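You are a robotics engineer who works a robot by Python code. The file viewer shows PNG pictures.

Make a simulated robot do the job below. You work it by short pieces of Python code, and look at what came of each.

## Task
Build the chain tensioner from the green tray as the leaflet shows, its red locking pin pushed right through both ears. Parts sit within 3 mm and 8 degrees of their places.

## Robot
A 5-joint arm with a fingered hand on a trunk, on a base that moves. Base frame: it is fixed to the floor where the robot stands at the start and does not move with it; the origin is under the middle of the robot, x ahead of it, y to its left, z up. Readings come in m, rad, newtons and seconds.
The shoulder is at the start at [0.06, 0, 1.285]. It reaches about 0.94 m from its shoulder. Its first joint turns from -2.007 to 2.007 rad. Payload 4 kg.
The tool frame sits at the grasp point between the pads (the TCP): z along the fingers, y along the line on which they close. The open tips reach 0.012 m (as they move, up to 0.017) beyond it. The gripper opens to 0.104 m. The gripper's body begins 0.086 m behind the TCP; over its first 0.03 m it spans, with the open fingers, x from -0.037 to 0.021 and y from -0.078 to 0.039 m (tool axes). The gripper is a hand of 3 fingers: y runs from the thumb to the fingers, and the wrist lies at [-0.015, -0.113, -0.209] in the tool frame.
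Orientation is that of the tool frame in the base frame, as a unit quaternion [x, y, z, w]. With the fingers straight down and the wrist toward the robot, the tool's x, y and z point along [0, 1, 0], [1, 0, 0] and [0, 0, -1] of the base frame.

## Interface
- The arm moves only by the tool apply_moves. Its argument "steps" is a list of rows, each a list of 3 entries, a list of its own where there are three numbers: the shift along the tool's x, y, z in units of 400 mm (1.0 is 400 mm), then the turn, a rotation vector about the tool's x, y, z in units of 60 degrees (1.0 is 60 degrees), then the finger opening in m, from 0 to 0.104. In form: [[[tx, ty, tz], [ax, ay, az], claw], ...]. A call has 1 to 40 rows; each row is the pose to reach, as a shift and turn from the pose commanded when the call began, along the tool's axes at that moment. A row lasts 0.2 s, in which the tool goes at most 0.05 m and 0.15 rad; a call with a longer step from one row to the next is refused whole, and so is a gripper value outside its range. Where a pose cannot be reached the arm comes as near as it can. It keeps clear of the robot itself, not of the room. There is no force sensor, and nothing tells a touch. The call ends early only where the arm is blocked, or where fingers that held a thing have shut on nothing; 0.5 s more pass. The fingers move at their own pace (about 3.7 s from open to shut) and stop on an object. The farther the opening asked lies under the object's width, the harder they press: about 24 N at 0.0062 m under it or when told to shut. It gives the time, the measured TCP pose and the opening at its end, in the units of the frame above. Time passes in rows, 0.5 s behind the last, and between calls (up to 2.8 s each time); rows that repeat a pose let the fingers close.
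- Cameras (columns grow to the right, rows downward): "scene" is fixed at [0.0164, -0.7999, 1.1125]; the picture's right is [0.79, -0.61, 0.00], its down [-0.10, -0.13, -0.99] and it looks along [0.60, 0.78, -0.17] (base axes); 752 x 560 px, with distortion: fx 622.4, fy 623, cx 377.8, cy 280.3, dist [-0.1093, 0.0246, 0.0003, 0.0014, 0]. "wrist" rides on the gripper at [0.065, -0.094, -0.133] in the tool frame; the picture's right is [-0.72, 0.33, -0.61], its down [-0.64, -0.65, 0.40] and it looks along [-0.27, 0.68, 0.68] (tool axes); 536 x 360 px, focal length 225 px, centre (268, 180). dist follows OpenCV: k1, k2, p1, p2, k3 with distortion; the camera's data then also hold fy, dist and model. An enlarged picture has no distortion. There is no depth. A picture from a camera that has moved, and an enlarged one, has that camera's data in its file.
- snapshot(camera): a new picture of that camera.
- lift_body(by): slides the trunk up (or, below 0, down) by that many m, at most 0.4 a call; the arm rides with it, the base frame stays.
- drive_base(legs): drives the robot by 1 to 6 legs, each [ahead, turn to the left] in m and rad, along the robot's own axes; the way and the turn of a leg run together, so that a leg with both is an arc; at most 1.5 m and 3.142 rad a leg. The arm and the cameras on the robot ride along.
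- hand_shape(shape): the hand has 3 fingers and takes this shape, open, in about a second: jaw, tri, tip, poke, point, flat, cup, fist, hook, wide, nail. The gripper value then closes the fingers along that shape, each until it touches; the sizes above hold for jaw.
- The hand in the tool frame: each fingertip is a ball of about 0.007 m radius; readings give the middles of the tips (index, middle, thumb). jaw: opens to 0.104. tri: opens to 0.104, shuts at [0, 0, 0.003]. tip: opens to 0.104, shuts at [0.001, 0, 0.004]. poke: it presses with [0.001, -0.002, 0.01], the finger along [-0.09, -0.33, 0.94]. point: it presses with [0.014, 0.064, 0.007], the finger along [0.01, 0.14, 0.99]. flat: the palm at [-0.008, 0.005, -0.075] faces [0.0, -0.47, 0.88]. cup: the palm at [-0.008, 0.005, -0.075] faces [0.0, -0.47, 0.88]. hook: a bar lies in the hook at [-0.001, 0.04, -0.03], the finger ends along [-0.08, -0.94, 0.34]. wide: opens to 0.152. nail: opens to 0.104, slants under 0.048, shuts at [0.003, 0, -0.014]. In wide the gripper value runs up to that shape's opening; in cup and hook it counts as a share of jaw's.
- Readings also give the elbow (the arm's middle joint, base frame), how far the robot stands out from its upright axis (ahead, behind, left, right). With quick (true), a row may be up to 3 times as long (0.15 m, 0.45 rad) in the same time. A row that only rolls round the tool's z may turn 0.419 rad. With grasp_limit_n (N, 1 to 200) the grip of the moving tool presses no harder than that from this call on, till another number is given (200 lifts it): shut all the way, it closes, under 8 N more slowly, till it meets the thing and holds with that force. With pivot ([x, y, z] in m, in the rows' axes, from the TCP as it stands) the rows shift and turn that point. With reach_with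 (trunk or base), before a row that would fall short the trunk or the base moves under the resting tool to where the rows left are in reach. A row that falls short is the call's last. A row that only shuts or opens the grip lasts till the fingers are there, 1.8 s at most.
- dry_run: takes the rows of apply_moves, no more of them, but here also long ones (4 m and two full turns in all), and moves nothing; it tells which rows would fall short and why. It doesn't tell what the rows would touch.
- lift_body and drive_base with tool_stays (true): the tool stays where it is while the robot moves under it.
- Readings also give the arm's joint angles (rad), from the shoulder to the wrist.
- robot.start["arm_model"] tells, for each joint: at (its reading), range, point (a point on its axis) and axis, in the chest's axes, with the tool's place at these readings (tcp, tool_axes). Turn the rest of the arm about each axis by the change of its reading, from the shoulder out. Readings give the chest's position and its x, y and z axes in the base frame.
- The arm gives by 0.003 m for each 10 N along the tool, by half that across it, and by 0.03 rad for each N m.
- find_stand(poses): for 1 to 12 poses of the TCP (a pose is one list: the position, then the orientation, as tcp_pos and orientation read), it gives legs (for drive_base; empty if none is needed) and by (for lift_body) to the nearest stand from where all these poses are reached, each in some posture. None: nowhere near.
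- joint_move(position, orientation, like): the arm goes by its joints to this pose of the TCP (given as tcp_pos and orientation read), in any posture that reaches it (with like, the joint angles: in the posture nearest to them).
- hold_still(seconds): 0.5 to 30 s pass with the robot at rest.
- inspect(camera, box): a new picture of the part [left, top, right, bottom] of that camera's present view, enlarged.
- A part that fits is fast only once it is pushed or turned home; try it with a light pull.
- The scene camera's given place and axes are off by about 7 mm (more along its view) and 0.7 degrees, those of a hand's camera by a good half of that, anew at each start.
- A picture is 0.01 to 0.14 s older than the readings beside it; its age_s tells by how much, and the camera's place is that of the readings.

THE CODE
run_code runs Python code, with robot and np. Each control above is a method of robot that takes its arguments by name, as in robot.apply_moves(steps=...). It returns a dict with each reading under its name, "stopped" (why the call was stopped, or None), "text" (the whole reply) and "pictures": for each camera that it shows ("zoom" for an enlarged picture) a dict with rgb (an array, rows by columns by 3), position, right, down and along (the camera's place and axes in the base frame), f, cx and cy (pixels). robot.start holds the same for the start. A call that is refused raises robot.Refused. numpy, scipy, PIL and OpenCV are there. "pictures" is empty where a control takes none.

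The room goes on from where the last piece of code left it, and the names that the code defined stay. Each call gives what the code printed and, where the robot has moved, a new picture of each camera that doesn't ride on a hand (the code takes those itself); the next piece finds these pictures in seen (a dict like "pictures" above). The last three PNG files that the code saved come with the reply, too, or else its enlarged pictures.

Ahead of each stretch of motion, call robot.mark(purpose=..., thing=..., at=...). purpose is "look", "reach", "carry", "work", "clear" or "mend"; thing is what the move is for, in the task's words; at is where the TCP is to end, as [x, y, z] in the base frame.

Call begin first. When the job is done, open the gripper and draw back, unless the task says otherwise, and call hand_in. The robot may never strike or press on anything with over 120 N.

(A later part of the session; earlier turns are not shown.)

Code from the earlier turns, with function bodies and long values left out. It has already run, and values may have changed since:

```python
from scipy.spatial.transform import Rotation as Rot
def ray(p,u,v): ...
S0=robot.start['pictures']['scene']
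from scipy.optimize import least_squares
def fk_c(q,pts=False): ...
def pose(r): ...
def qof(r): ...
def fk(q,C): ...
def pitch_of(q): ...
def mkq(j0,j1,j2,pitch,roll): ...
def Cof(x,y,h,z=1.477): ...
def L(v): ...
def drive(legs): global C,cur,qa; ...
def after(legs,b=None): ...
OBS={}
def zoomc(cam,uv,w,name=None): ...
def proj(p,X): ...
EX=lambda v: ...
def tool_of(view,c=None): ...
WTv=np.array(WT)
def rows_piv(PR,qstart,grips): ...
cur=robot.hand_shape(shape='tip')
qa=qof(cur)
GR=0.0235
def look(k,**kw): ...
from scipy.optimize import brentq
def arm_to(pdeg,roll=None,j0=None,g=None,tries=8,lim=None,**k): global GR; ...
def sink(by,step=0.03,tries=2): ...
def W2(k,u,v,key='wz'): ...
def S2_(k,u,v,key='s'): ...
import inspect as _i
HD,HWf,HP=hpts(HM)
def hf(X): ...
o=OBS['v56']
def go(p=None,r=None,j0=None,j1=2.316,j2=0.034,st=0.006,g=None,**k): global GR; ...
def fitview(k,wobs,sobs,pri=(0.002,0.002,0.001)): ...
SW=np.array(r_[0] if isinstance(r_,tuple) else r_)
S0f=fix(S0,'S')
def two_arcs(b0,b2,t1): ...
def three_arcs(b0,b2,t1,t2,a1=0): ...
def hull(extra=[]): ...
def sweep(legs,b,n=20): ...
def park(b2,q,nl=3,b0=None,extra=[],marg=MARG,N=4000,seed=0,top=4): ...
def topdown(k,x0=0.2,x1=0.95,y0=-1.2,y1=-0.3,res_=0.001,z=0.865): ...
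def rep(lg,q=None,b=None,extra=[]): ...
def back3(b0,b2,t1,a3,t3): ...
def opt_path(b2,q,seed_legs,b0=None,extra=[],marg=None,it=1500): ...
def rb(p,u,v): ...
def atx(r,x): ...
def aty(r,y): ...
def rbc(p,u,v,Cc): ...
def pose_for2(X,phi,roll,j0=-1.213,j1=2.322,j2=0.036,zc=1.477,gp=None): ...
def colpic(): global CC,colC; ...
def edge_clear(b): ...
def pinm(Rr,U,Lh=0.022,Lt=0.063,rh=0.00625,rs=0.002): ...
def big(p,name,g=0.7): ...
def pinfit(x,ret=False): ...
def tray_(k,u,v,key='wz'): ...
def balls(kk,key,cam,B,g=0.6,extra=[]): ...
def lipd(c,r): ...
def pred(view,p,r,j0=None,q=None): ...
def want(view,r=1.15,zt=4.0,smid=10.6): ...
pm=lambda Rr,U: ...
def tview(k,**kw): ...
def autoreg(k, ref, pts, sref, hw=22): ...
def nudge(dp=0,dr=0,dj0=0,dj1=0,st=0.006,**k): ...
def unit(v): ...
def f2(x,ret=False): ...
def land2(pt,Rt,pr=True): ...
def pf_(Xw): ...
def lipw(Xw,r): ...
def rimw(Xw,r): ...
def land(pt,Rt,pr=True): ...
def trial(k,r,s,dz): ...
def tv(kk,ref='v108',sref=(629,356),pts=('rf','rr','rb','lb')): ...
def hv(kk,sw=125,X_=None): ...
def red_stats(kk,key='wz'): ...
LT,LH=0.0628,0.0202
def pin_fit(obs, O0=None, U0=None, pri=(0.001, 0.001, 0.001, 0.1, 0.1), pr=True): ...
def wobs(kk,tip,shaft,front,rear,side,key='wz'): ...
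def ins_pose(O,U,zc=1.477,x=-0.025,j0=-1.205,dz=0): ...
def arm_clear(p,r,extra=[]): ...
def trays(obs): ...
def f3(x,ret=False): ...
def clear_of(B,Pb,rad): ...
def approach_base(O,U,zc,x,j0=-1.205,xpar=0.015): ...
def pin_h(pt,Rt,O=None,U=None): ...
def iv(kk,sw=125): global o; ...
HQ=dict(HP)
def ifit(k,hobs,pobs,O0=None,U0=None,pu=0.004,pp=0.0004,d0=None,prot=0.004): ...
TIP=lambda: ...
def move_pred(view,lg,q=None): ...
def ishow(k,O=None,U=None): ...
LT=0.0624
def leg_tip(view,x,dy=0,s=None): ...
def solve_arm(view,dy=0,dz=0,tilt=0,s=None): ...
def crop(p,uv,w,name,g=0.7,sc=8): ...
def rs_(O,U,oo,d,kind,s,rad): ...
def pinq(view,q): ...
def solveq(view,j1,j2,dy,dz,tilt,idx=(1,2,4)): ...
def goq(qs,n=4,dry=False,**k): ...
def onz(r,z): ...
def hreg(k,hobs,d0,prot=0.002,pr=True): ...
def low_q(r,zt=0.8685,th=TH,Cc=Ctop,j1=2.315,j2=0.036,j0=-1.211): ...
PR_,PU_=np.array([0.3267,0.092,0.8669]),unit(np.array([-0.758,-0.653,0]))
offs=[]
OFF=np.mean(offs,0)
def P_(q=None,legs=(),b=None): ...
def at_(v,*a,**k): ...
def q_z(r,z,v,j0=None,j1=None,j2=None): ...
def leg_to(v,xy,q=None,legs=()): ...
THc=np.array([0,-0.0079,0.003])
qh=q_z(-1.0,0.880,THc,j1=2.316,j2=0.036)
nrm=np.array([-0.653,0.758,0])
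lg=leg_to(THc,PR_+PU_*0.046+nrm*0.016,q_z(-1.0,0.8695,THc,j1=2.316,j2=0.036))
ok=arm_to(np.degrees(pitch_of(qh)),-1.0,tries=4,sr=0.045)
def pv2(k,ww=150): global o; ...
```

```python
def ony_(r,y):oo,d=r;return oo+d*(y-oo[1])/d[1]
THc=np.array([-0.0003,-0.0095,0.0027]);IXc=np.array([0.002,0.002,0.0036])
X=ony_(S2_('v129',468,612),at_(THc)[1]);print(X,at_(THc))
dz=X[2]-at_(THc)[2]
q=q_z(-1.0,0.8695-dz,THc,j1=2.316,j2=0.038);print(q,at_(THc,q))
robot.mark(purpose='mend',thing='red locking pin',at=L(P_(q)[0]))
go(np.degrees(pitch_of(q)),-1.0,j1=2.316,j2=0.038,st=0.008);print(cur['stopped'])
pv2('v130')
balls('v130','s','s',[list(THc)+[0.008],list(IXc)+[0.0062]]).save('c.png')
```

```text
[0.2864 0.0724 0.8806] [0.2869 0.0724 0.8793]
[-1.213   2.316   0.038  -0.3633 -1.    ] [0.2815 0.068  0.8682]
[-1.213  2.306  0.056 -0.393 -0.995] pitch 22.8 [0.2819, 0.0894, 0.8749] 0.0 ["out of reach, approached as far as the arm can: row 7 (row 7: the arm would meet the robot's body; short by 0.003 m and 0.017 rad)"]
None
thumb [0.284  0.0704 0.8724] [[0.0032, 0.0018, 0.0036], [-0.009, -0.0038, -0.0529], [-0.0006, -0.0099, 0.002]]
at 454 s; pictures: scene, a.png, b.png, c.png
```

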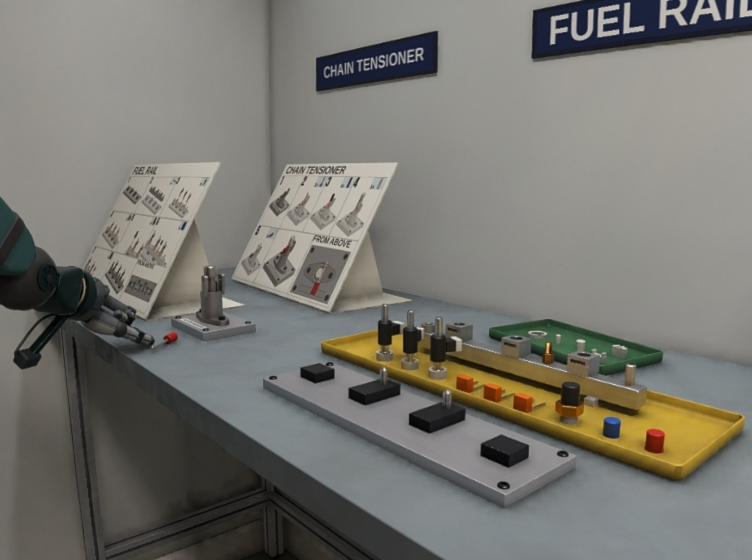

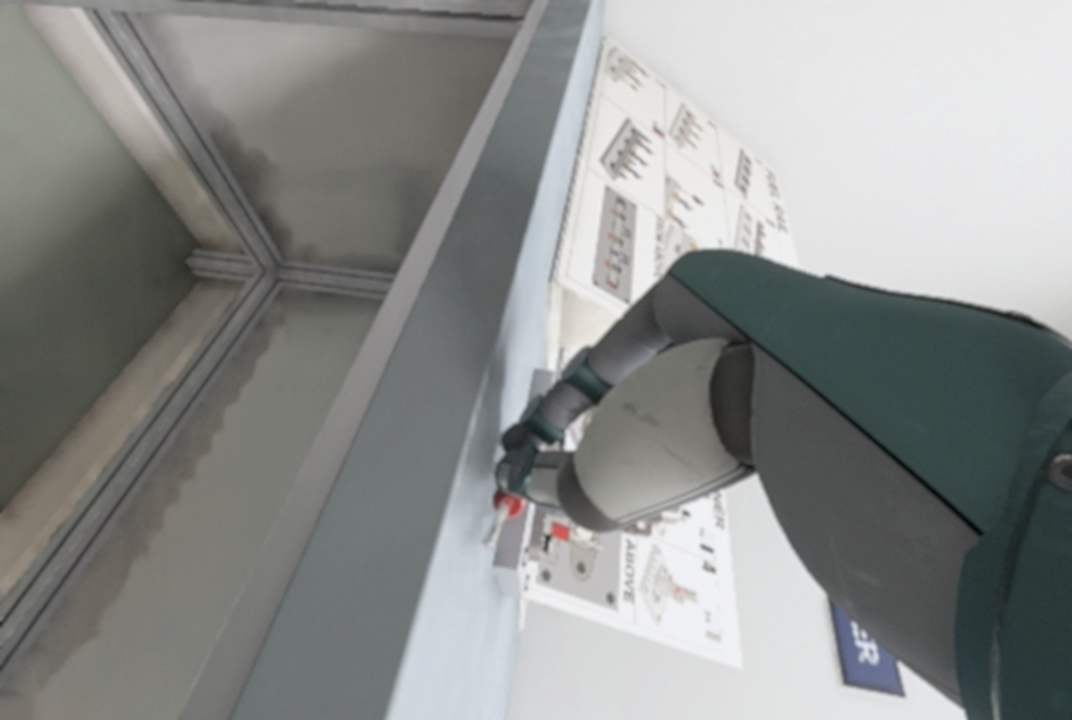

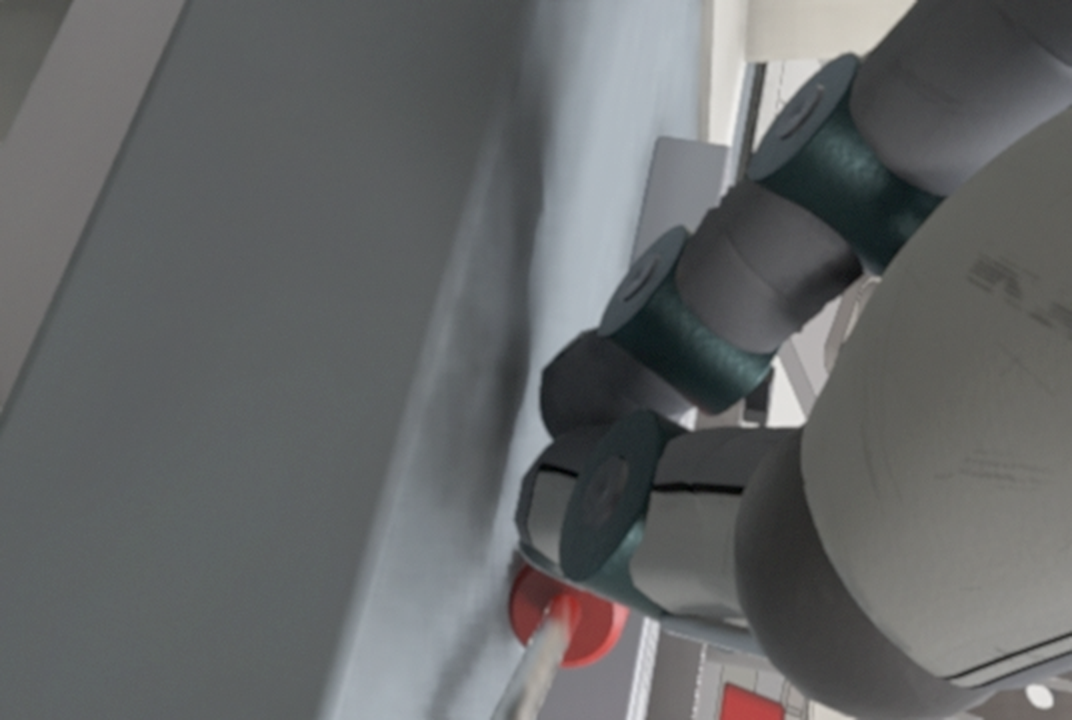

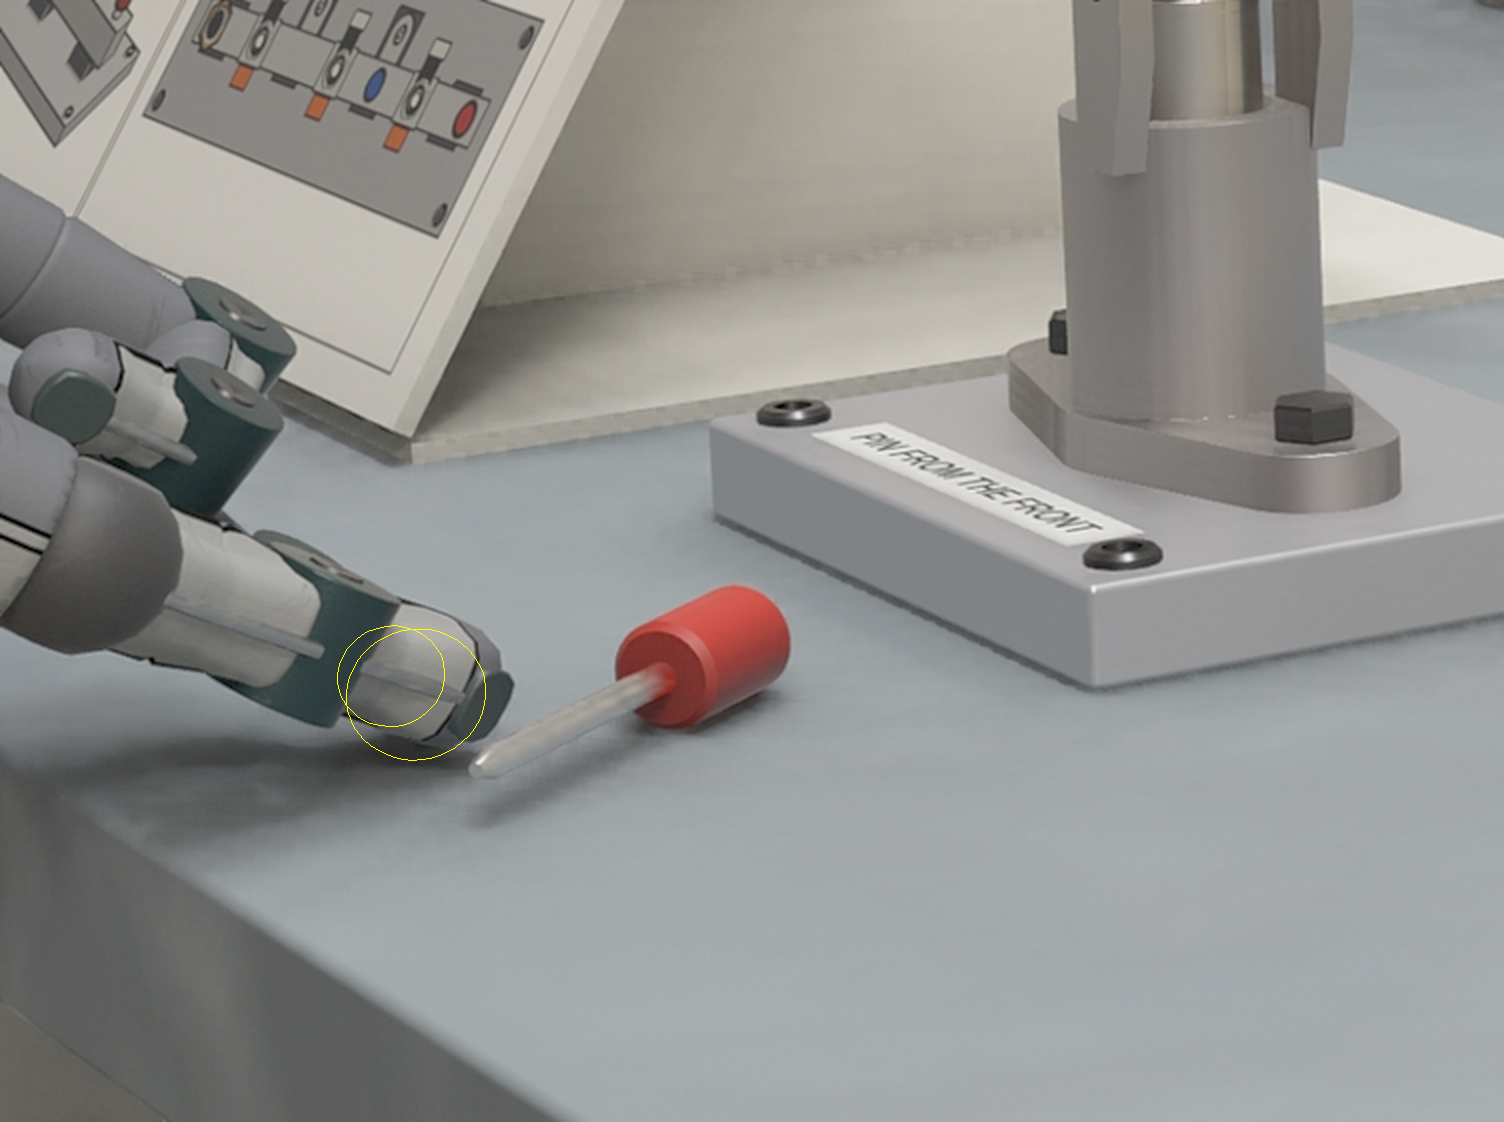

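```python
X=ony_(S2_('v130',447,675),at_(THc)[1]);print(X,at_(THc));dz=X[2]-at_(THc)[2]
def okq(qs,n=4):
    Q=[qa]+list(qs);PR=[fk_c(a+(b-a)*t) for a,b in zip(Q[:-1],Q[1:]) for t in np.linspace(0,1,n+1)[1:]]
    return 'every row' in robot.dry_run(steps=rows_piv(PR,qa,[GR]*40),pivot=L(WTv))['text']
for j2 in [0.036,0.045]:
    print(j2,[(round(j1,3),okq([q_z(-1.0,0.8695-dz,THc,j1=j1,j2=j2)])) for j1 in np.arange(2.306,2.33,0.002)])
q=q_z(-1.0,0.8695-dz,THc,j1=2.3185,j2=0.036)
if goq([q]):pv2('v131')
```

```text
[0.2828 0.0704 0.8737] [0.284  0.0704 0.8724]
0.036 [(np.float64(2.306), False), (np.float64(2.308), False), (np.float64(2.31), True), (np.float64(2.312), True), (np.float64(2.314), True), (np.float64(2.316), True), (np.float64(2.318), True), (np.float64(2.32), True), (np.float64(2.322), True), (np.float64(2.324), True), (np.float64(2.326), True), (np.float64(2.328), True), (np.float64(2.33), False)]
0.045 [(np.float64(2.306), True), (np.float64(2.308), True), (np.float64(2.31), True), (np.float64(2.312), True), (np.float64(2.314), True), (np.float64(2.316), True), (np.float64(2.318), True), (np.float64(2.32), True), (np.float64(2.322), True), (np.float64(2.324), True), (np.float64(2.326), True), (np.float64(2.328), False), (np.float64(2.33), False)]
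every row is in reach
[-1.213  2.318  0.035 -0.37  -0.998] pitch 23.6 [0.2795, 0.0871, 0.8715] 0.0 []
dq err [ 0.     -0.0005 -0.001  -0.0028  0.002 ] None
thumb [0.282  0.0685 0.8695] [[0.0031, 0.0029, 0.0039], [-0.009, -0.0038, -0.0529], [-0.0007, -0.0094, 0.0017]]
at 455 s; pictures: scene, a.png, b.png, c.png
```

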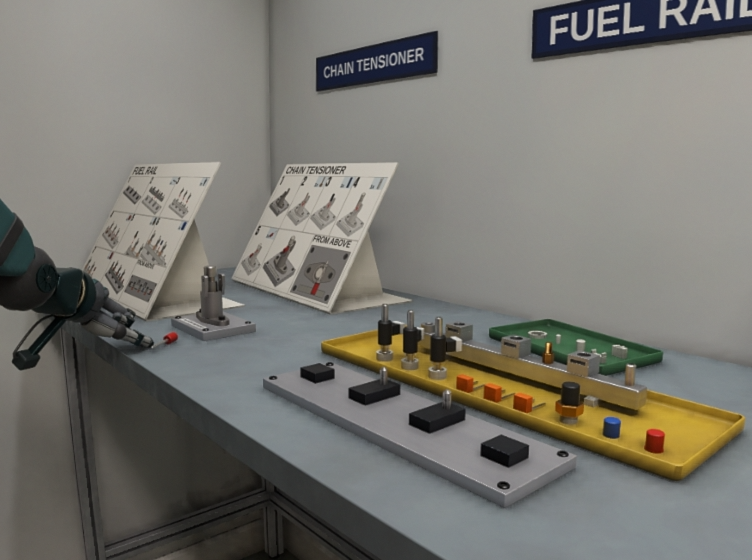

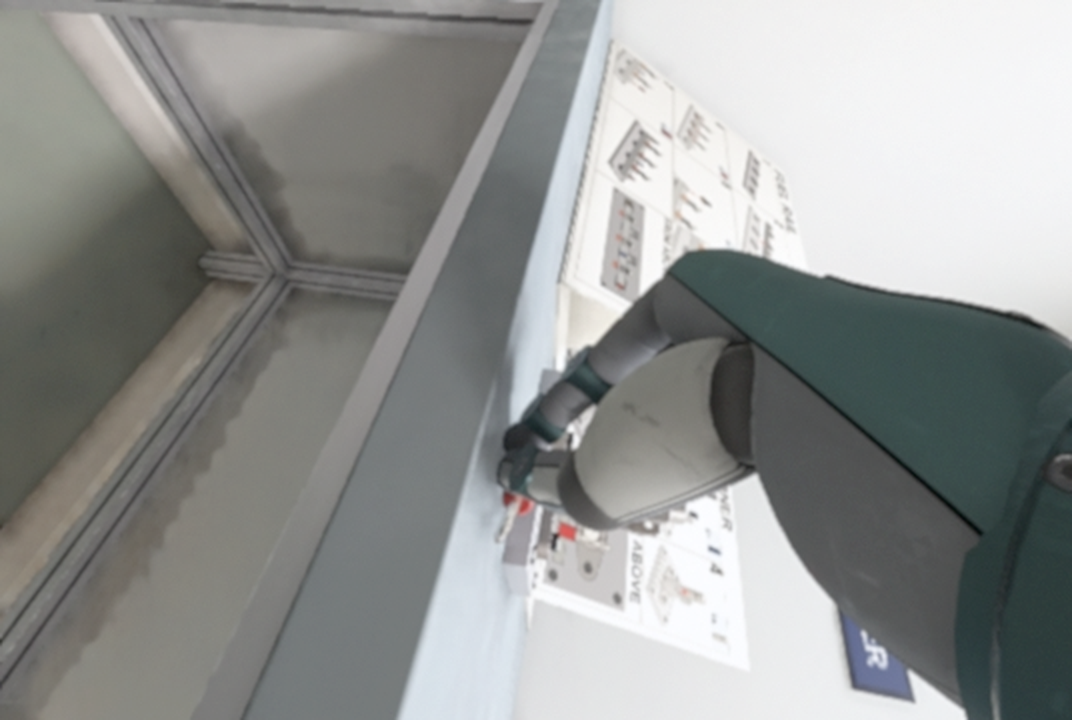

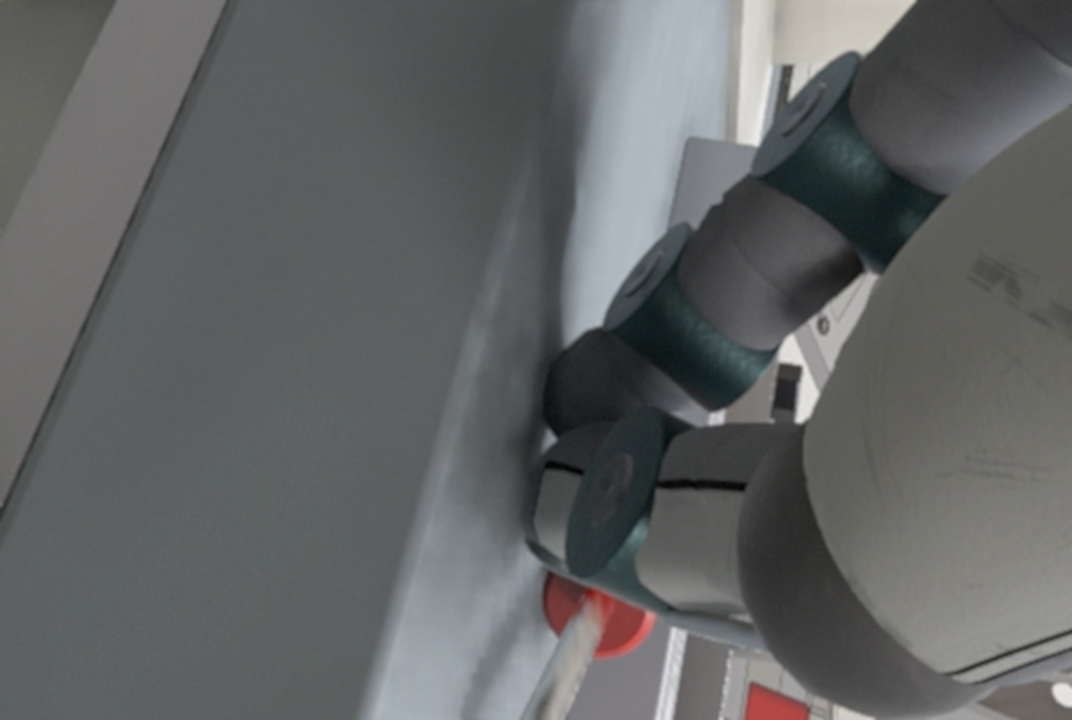

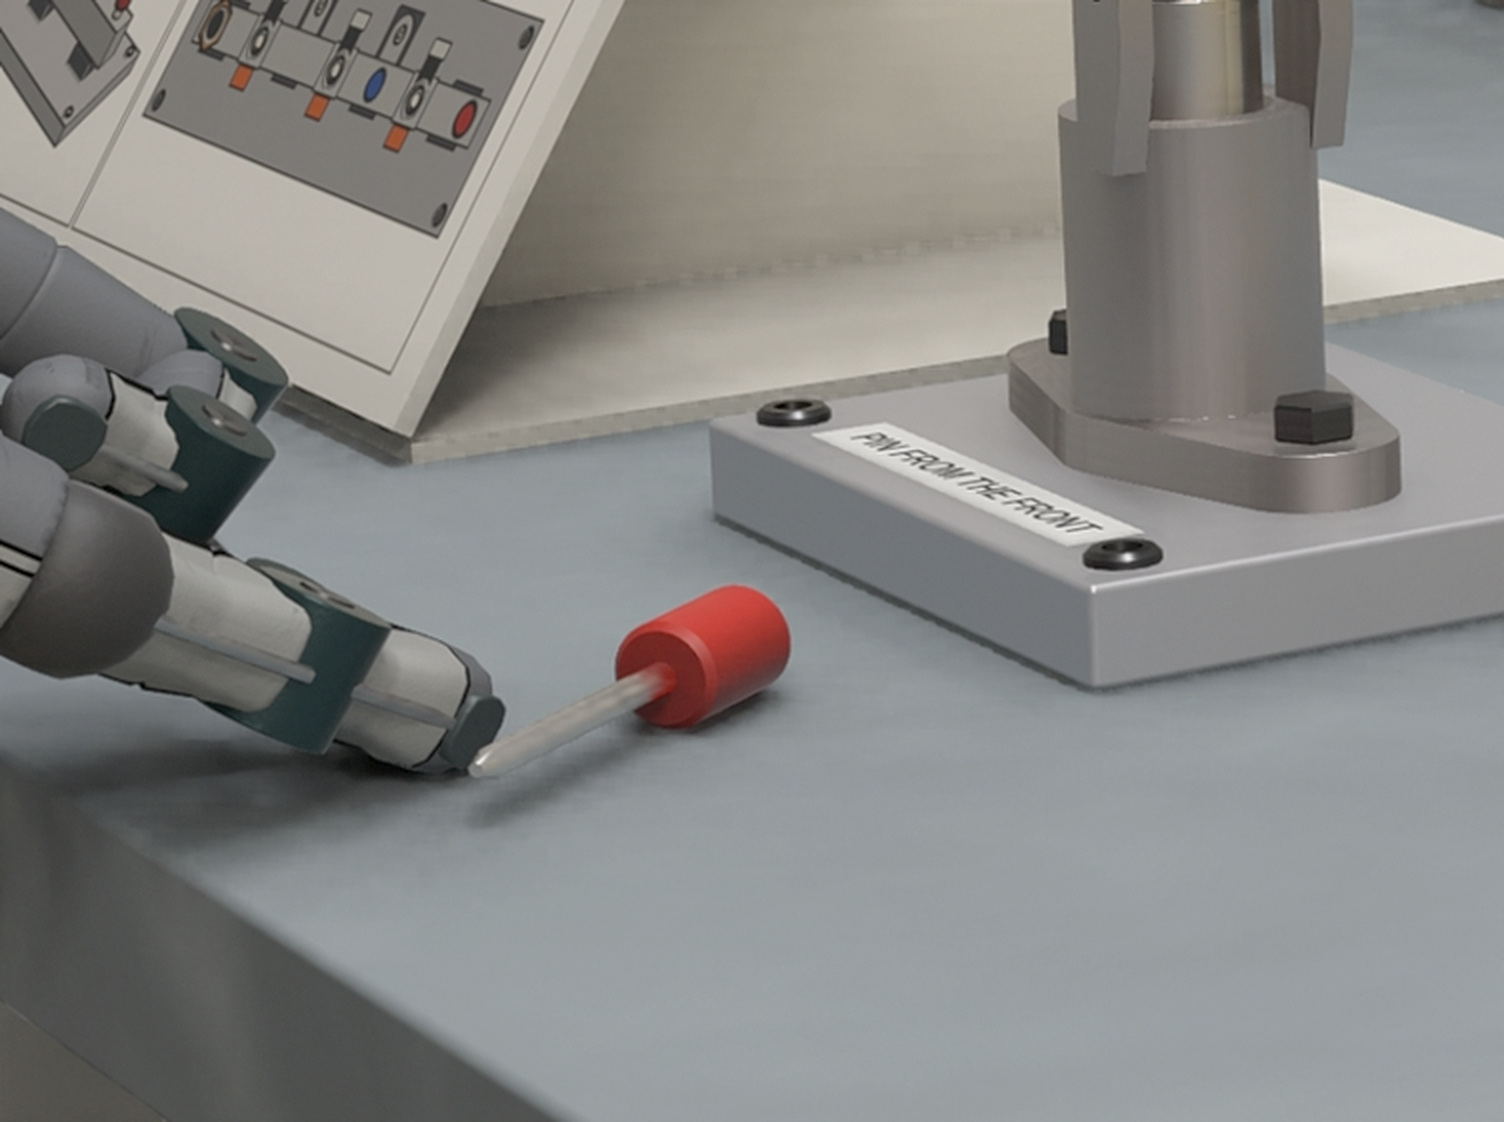

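```python
lg=[0.03,0]
robot.mark(purpose='mend',thing='red locking pin',at=L(P_(None,[lg])[0]))
drive([lg]);pv2('v132')
```

```text
drive [-0.2908, -0.3458, -0.494] [-1.211  2.32   0.035 -0.368 -1.   ] [0.3031, 0.0743, 0.8702] [] dt 1.4
thumb [0.3095 0.0569 0.8677] [[0.0018, 0.0025, 0.0034], [-0.0091, -0.0042, -0.0479], [-0.0026, -0.0073, 0.0041]]
at 457 s; pictures: scene, a.png, b.png, c.png
```

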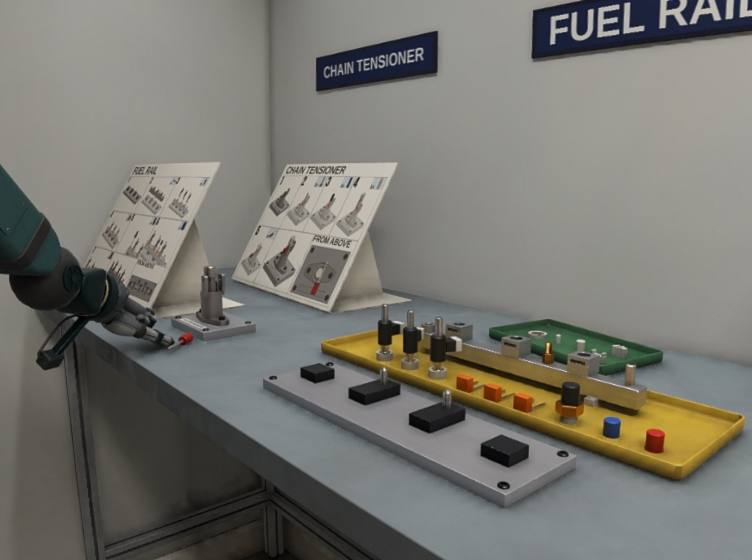

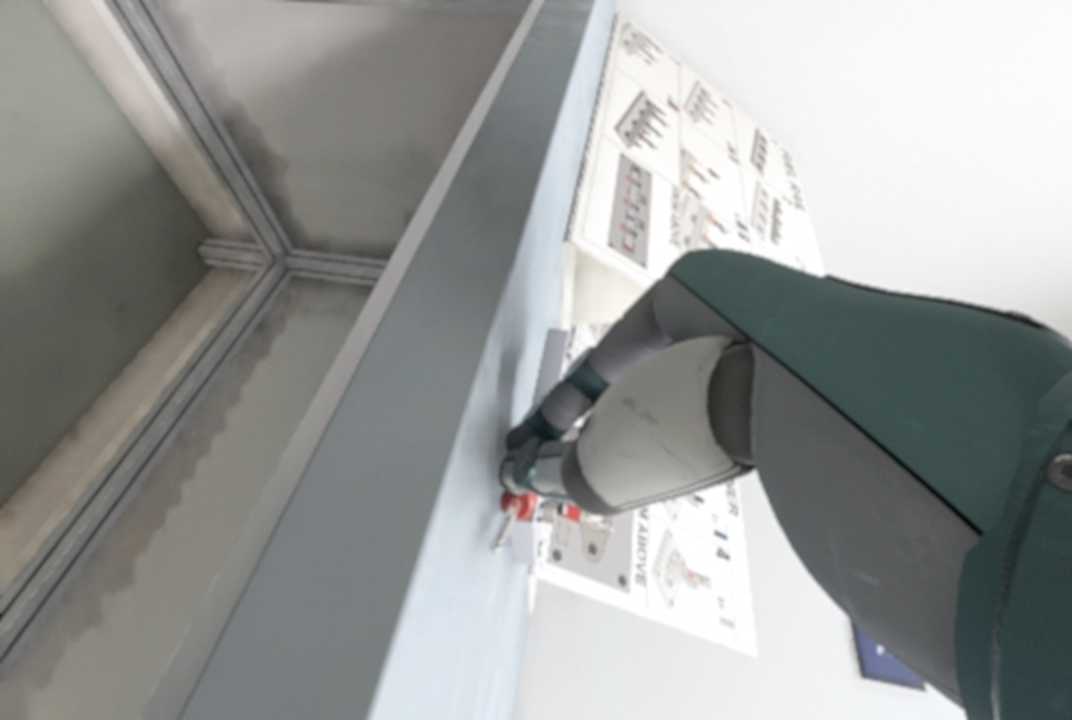

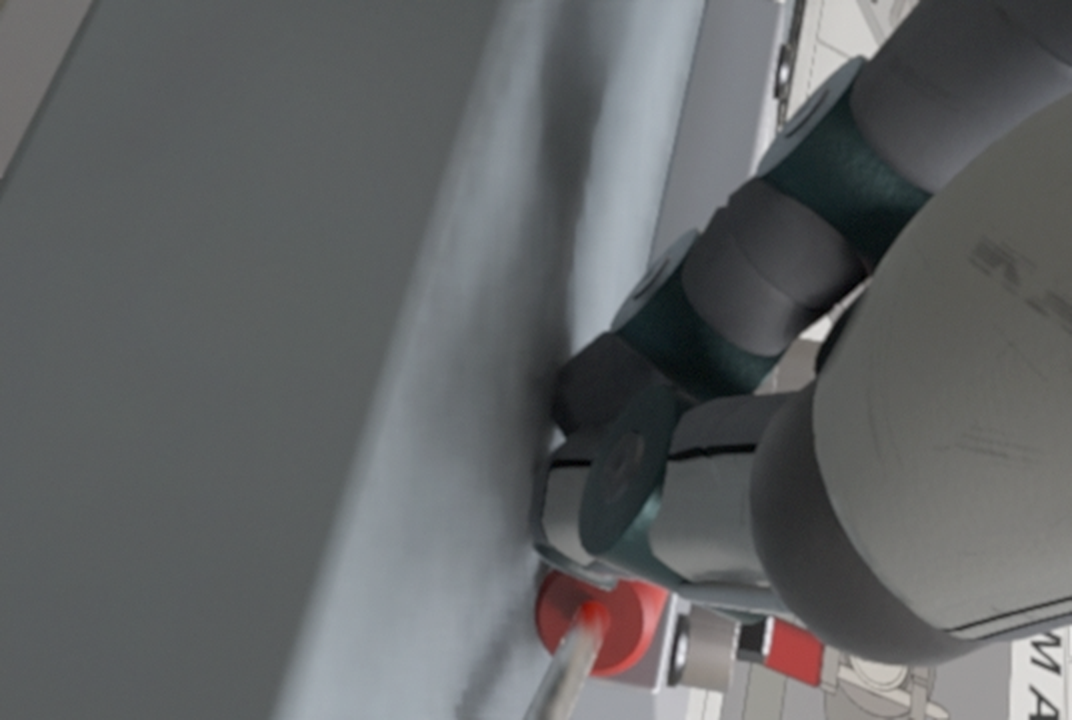

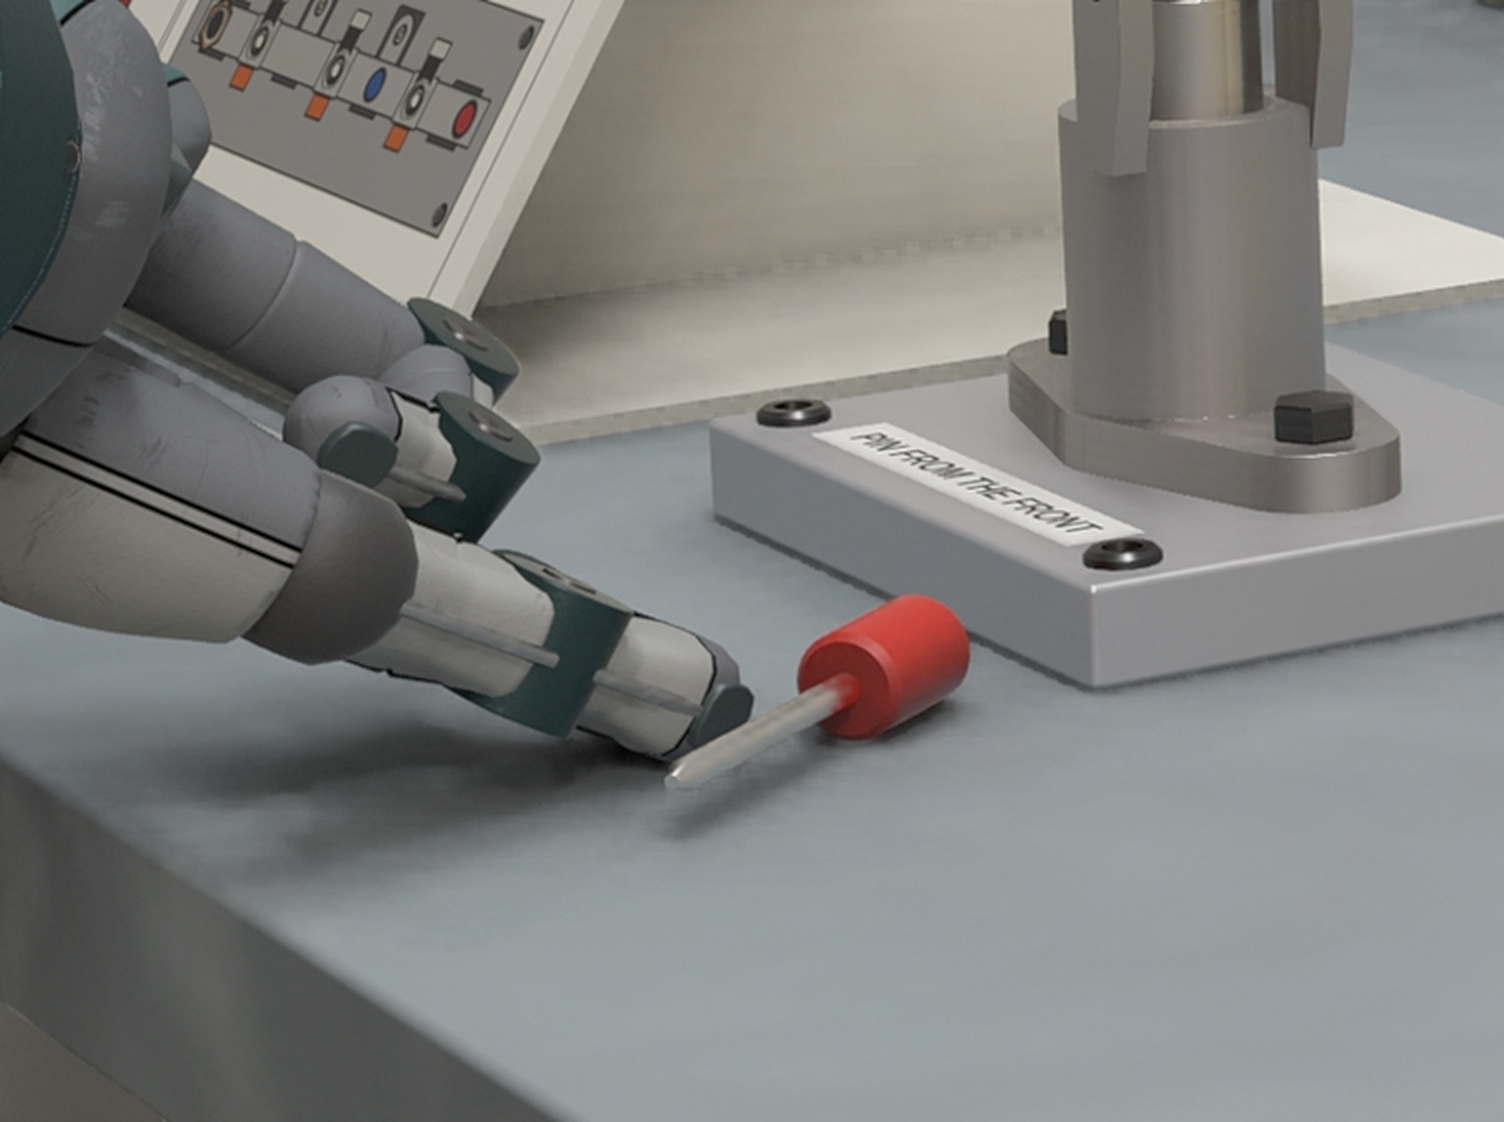

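```python
def pin_tab(k,obs,key='s',pr=True):
    # fit a pin that lies level on the table: x, y of its rear and its azimuth
    global PR_,PU_
    def mk(x):return np.array([x[0],x[1],0.8669]),np.array([np.cos(x[2]),np.sin(x[2]),0])
    def f(x):
        O,U=mk(x);r=[]
        for u,v,kind,s,rad in obs:oo,dd=S2_(k,u,v,key);r+=rs_(O,U,oo,unit(dd),kind,s,rad)
        return np.array(r)*1e3
    c=[(onz(S2_(k,u,v,key),0.8669),s) for u,v,kind,s,rad in obs if kind=='c'];U=unit((c[0][0]-c[1][0])*np.sign(c[0][1]-c[1][1]));O=c[1][0]-U*c[1][1]
    s=least_squares(f,[O[0],O[1],np.arctan2(U[1],U[0])],x_scale=[1e-3,1e-3,0.02]);PR_,PU_=mk(s.x)
    print('rear',PR_.round(4),'hf',hf(PR_).round(4),'az %.1f (housing %.1f)'%(np.degrees(s.x[2])%360,np.degrees(s.x[2]-0.0666)%360),'res',s.fun.round(2))
    return PR_,PU_
pin_tab('v131',[(481,766,'c',LT,0),(660,680,'c',LH,0),(738,586,'r',0.001,0.0069),(791,640,'r',0.001,0.0069),(615,668,'r',LH-0.001,0.0069),(672,728,'r',LH-0.001,0.0069)])
pin_tab('v132',[(672,781,'c',LT,0),(843,690,'c',LH,0),(918,595,'r',0.001,0.0069),(970,650,'r',0.001,0.0069),(798,678,'r',LH-0.001,0.0069),(853,739,'r',LH-0.001,0.0069)])
for n,uv,z in [('FRtop',(1093,586),0.874),('FRbot',(1093,688),0.86),('FLtop',(712,421),0.874),('FLbot',(715,517),0.86)]:print(n,hf(onz(S2_('v132',*uv),z)).round(4))
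print('thumb',hf(at_(cur['fingertips'][2])).round(4),'index',hf(at_(cur['fingertips'][0])).round(4))
PL=lambda a=0.043,b=0.0575:[np.array([HWf(x,y,z) for x,y in [(-a,b),(-a,-b),(a,-b),(a,b),(-a,b)]]) for z in (0.86,0.8735)]
balls('v132','s','s',[],extra=pinm(PR_,PU_,LH,LT,0.0069,0.002)+PL()).save('c.png')
```

```text
rear [0.3264 0.0925 0.8669] hf [-0.0771 -0.0277  0.8669] az 222.2 (housing 218.4) res [ 0.44 -0.17 -0.13 -0.34  0.18  0.25 -0.16  0.18  0.03 -0.01]
rear [0.3429 0.0741 0.8669] hf [-0.0618 -0.0471  0.8669] az 222.3 (housing 218.5) res [ 0.14 -0.06 -0.06 -0.2   0.14  0.23  0.03  0.1  -0.07 -0.06]
FRtop [-0.0438 -0.0585  0.874 ]
FRbot [-0.0434 -0.0562  0.86  ]
FLtop [-0.0445  0.0586  0.874 ]
FLbot [-0.0444  0.0596  0.86  ]
thumb [-0.0935 -0.0605  0.869 ] index [-0.095  -0.0499  0.8675]
at 457 s; pictures: c.png
```

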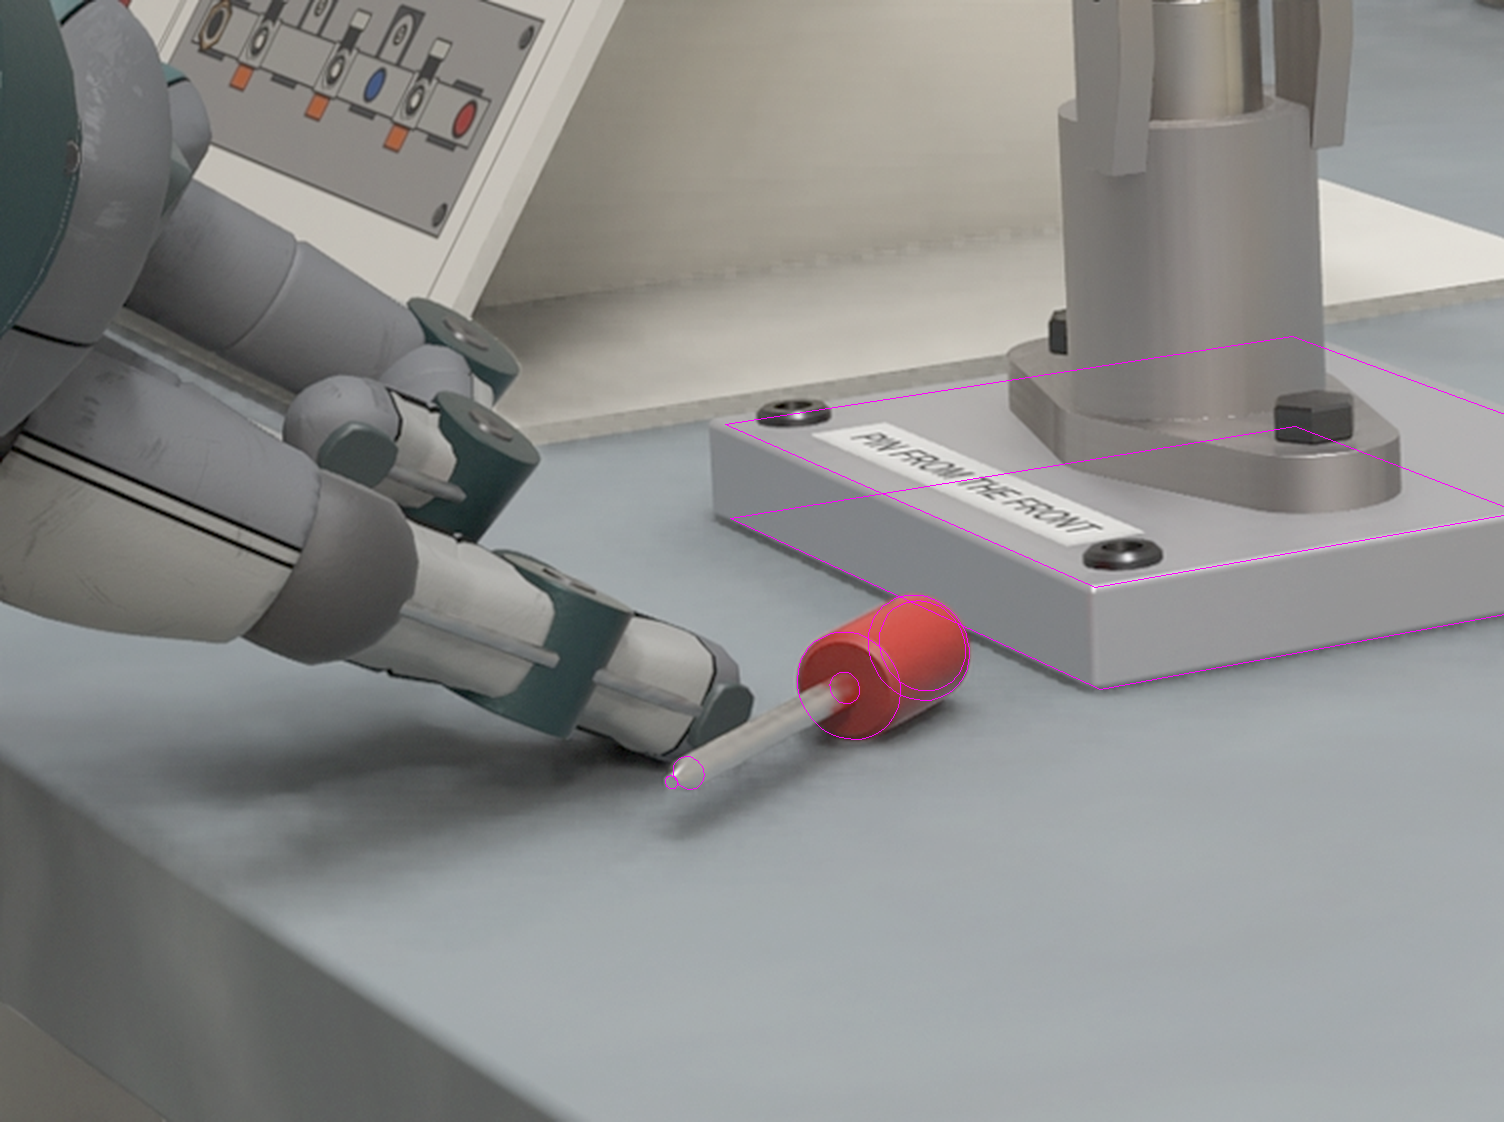

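```python
o=OBS['v132'];o['w2']=zoomc('wrist',(265,220),200);big(o['w2'],'a.png',0.7)
o['w3']=zoomc('wrist',(260,248),105);big(o['w3'],'b.png',0.6)
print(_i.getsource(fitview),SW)
```

```text
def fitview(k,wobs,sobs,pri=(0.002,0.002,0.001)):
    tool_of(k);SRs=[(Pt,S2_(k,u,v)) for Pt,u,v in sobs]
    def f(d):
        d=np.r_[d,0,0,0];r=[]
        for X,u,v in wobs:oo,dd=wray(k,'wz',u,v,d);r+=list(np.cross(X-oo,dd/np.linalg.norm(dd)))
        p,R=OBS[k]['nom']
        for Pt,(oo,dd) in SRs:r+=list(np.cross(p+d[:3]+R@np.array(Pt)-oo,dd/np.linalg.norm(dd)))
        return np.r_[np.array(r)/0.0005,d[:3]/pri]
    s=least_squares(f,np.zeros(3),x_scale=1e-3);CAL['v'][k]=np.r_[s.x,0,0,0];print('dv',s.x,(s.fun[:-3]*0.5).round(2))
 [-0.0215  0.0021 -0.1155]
at 457 s; pictures: a.png, b.png
```

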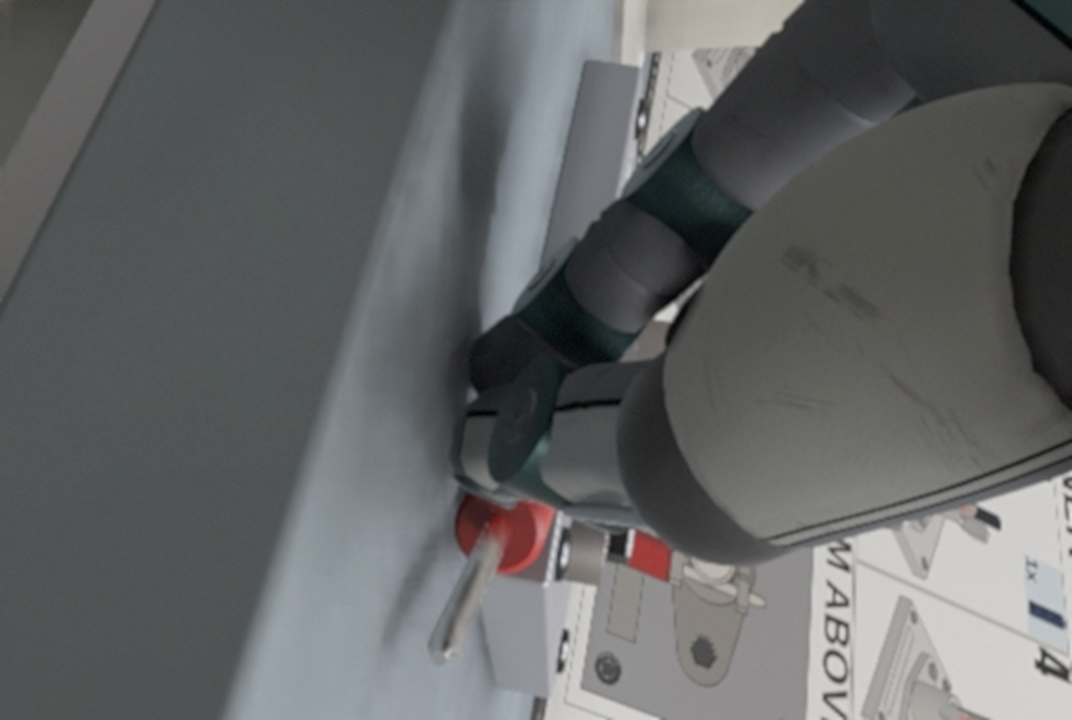

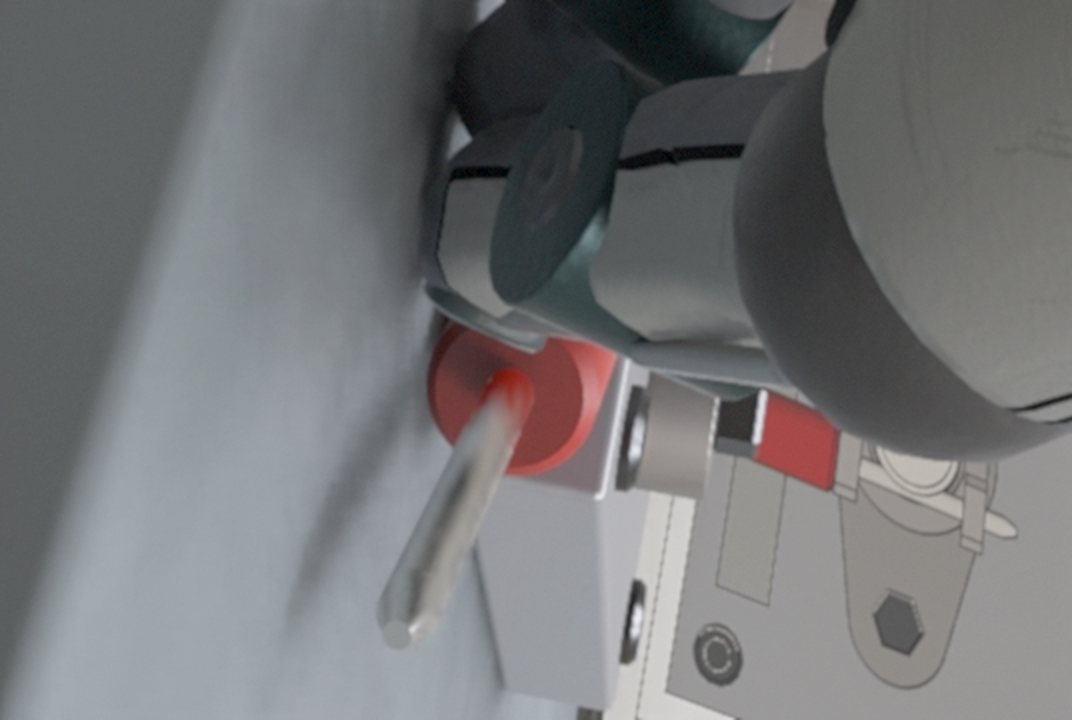

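```python
for n,(sx,sy) in dict(FL=(-1,1),FR=(-1,-1),RR=(1,-1),RL=(1,1)).items():
    HQ[n+'b']=HWf(sx*0.044,sy*0.0588,0.86);HQ[n+'t']=HWf(sx*0.0438,sy*0.0586,0.8738)
def setpin():HQ['tip']=PR_+PU_*LT;HQ['front']=PR_+PU_*LH;HQ['rear']=PR_.copy()
setpin()
def d0_(k):
    p,R=OBS[k]['nom'];p2,R2=P_();return np.r_[p2-p,Rot.from_matrix(R2@R.T).as_rotvec()]
hob=[('FLb','w2',584,61),('FLt','w2',637,68),('FRt','w3',601,496),('RRb','w3',505,692),('RRt','w3',609,710),('FL','w2',643,118),('FR','w3',636,440),('RR','w3',636,622),('tip','w3',398,634),('front','w3',507,392)]
print(d0_('v132'));hreg('v132',hob,d0_('v132'),prot=0.005)
for n,key,u,v in hob:oo,dd=W2('v132',u,v,key);dd=unit(dd);e=HQ[n]-oo;print(n,((oo+dd*(e@dd)-HQ[n])*1e3).round(1))
def prel(X):
    e=X-PR_;return np.array([e@PU_,e@np.cross([0,0,1],PU_),X[2]-0.86]).round(4)*1e3
pt,Rt=tool_of('v132');ft=np.array(cur['fingertips']);print('thumb',prel(pt+Rt@ft[2]),'index',prel(pt+Rt@ft[0]),pt-P_()[0])
balls('v132','s','s',[list(ft[2])+[0.008],list(ft[0])+[0.0062]]).save('c.png');balls('v132','w3','w',[list(ft[2])+[0.008],list(ft[0])+[0.0062]],extra=pinm(PR_,PU_,LH,LT,0.0069,0.002)).save('b.png')
```

```text
[ 0.0056 -0.0065  0.0022  0.0019  0.0006 -0.0036]
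v132 dv [ 0.0032 -0.0008  0.0003  0.0032  0.002  -0.0076] rms 0.40875673184677597
FLb [ 0.1 -0.1  0.6]
FLt [-0.1  0.1 -0.9]
FRt [-0.2  0.6 -0.4]
RRb [ 0.2 -0.5  0.4]
RRt [ 0.1 -0.5 -0.4]
FL [ 0.1 -0.1  0.5]
FR [-0.3  0.8  0.1]
RR [-0.2  0.6 -0. ]
tip [ 0.1 -0.3  0.2]
front [ 0.3 -0.8 -0.1]
thumb [ 31.  -15.1   7.1] index [ 25.6 -24.2   5.6] [-0.0024  0.0058 -0.0019]
at 457 s; pictures: c.png, b.png
```

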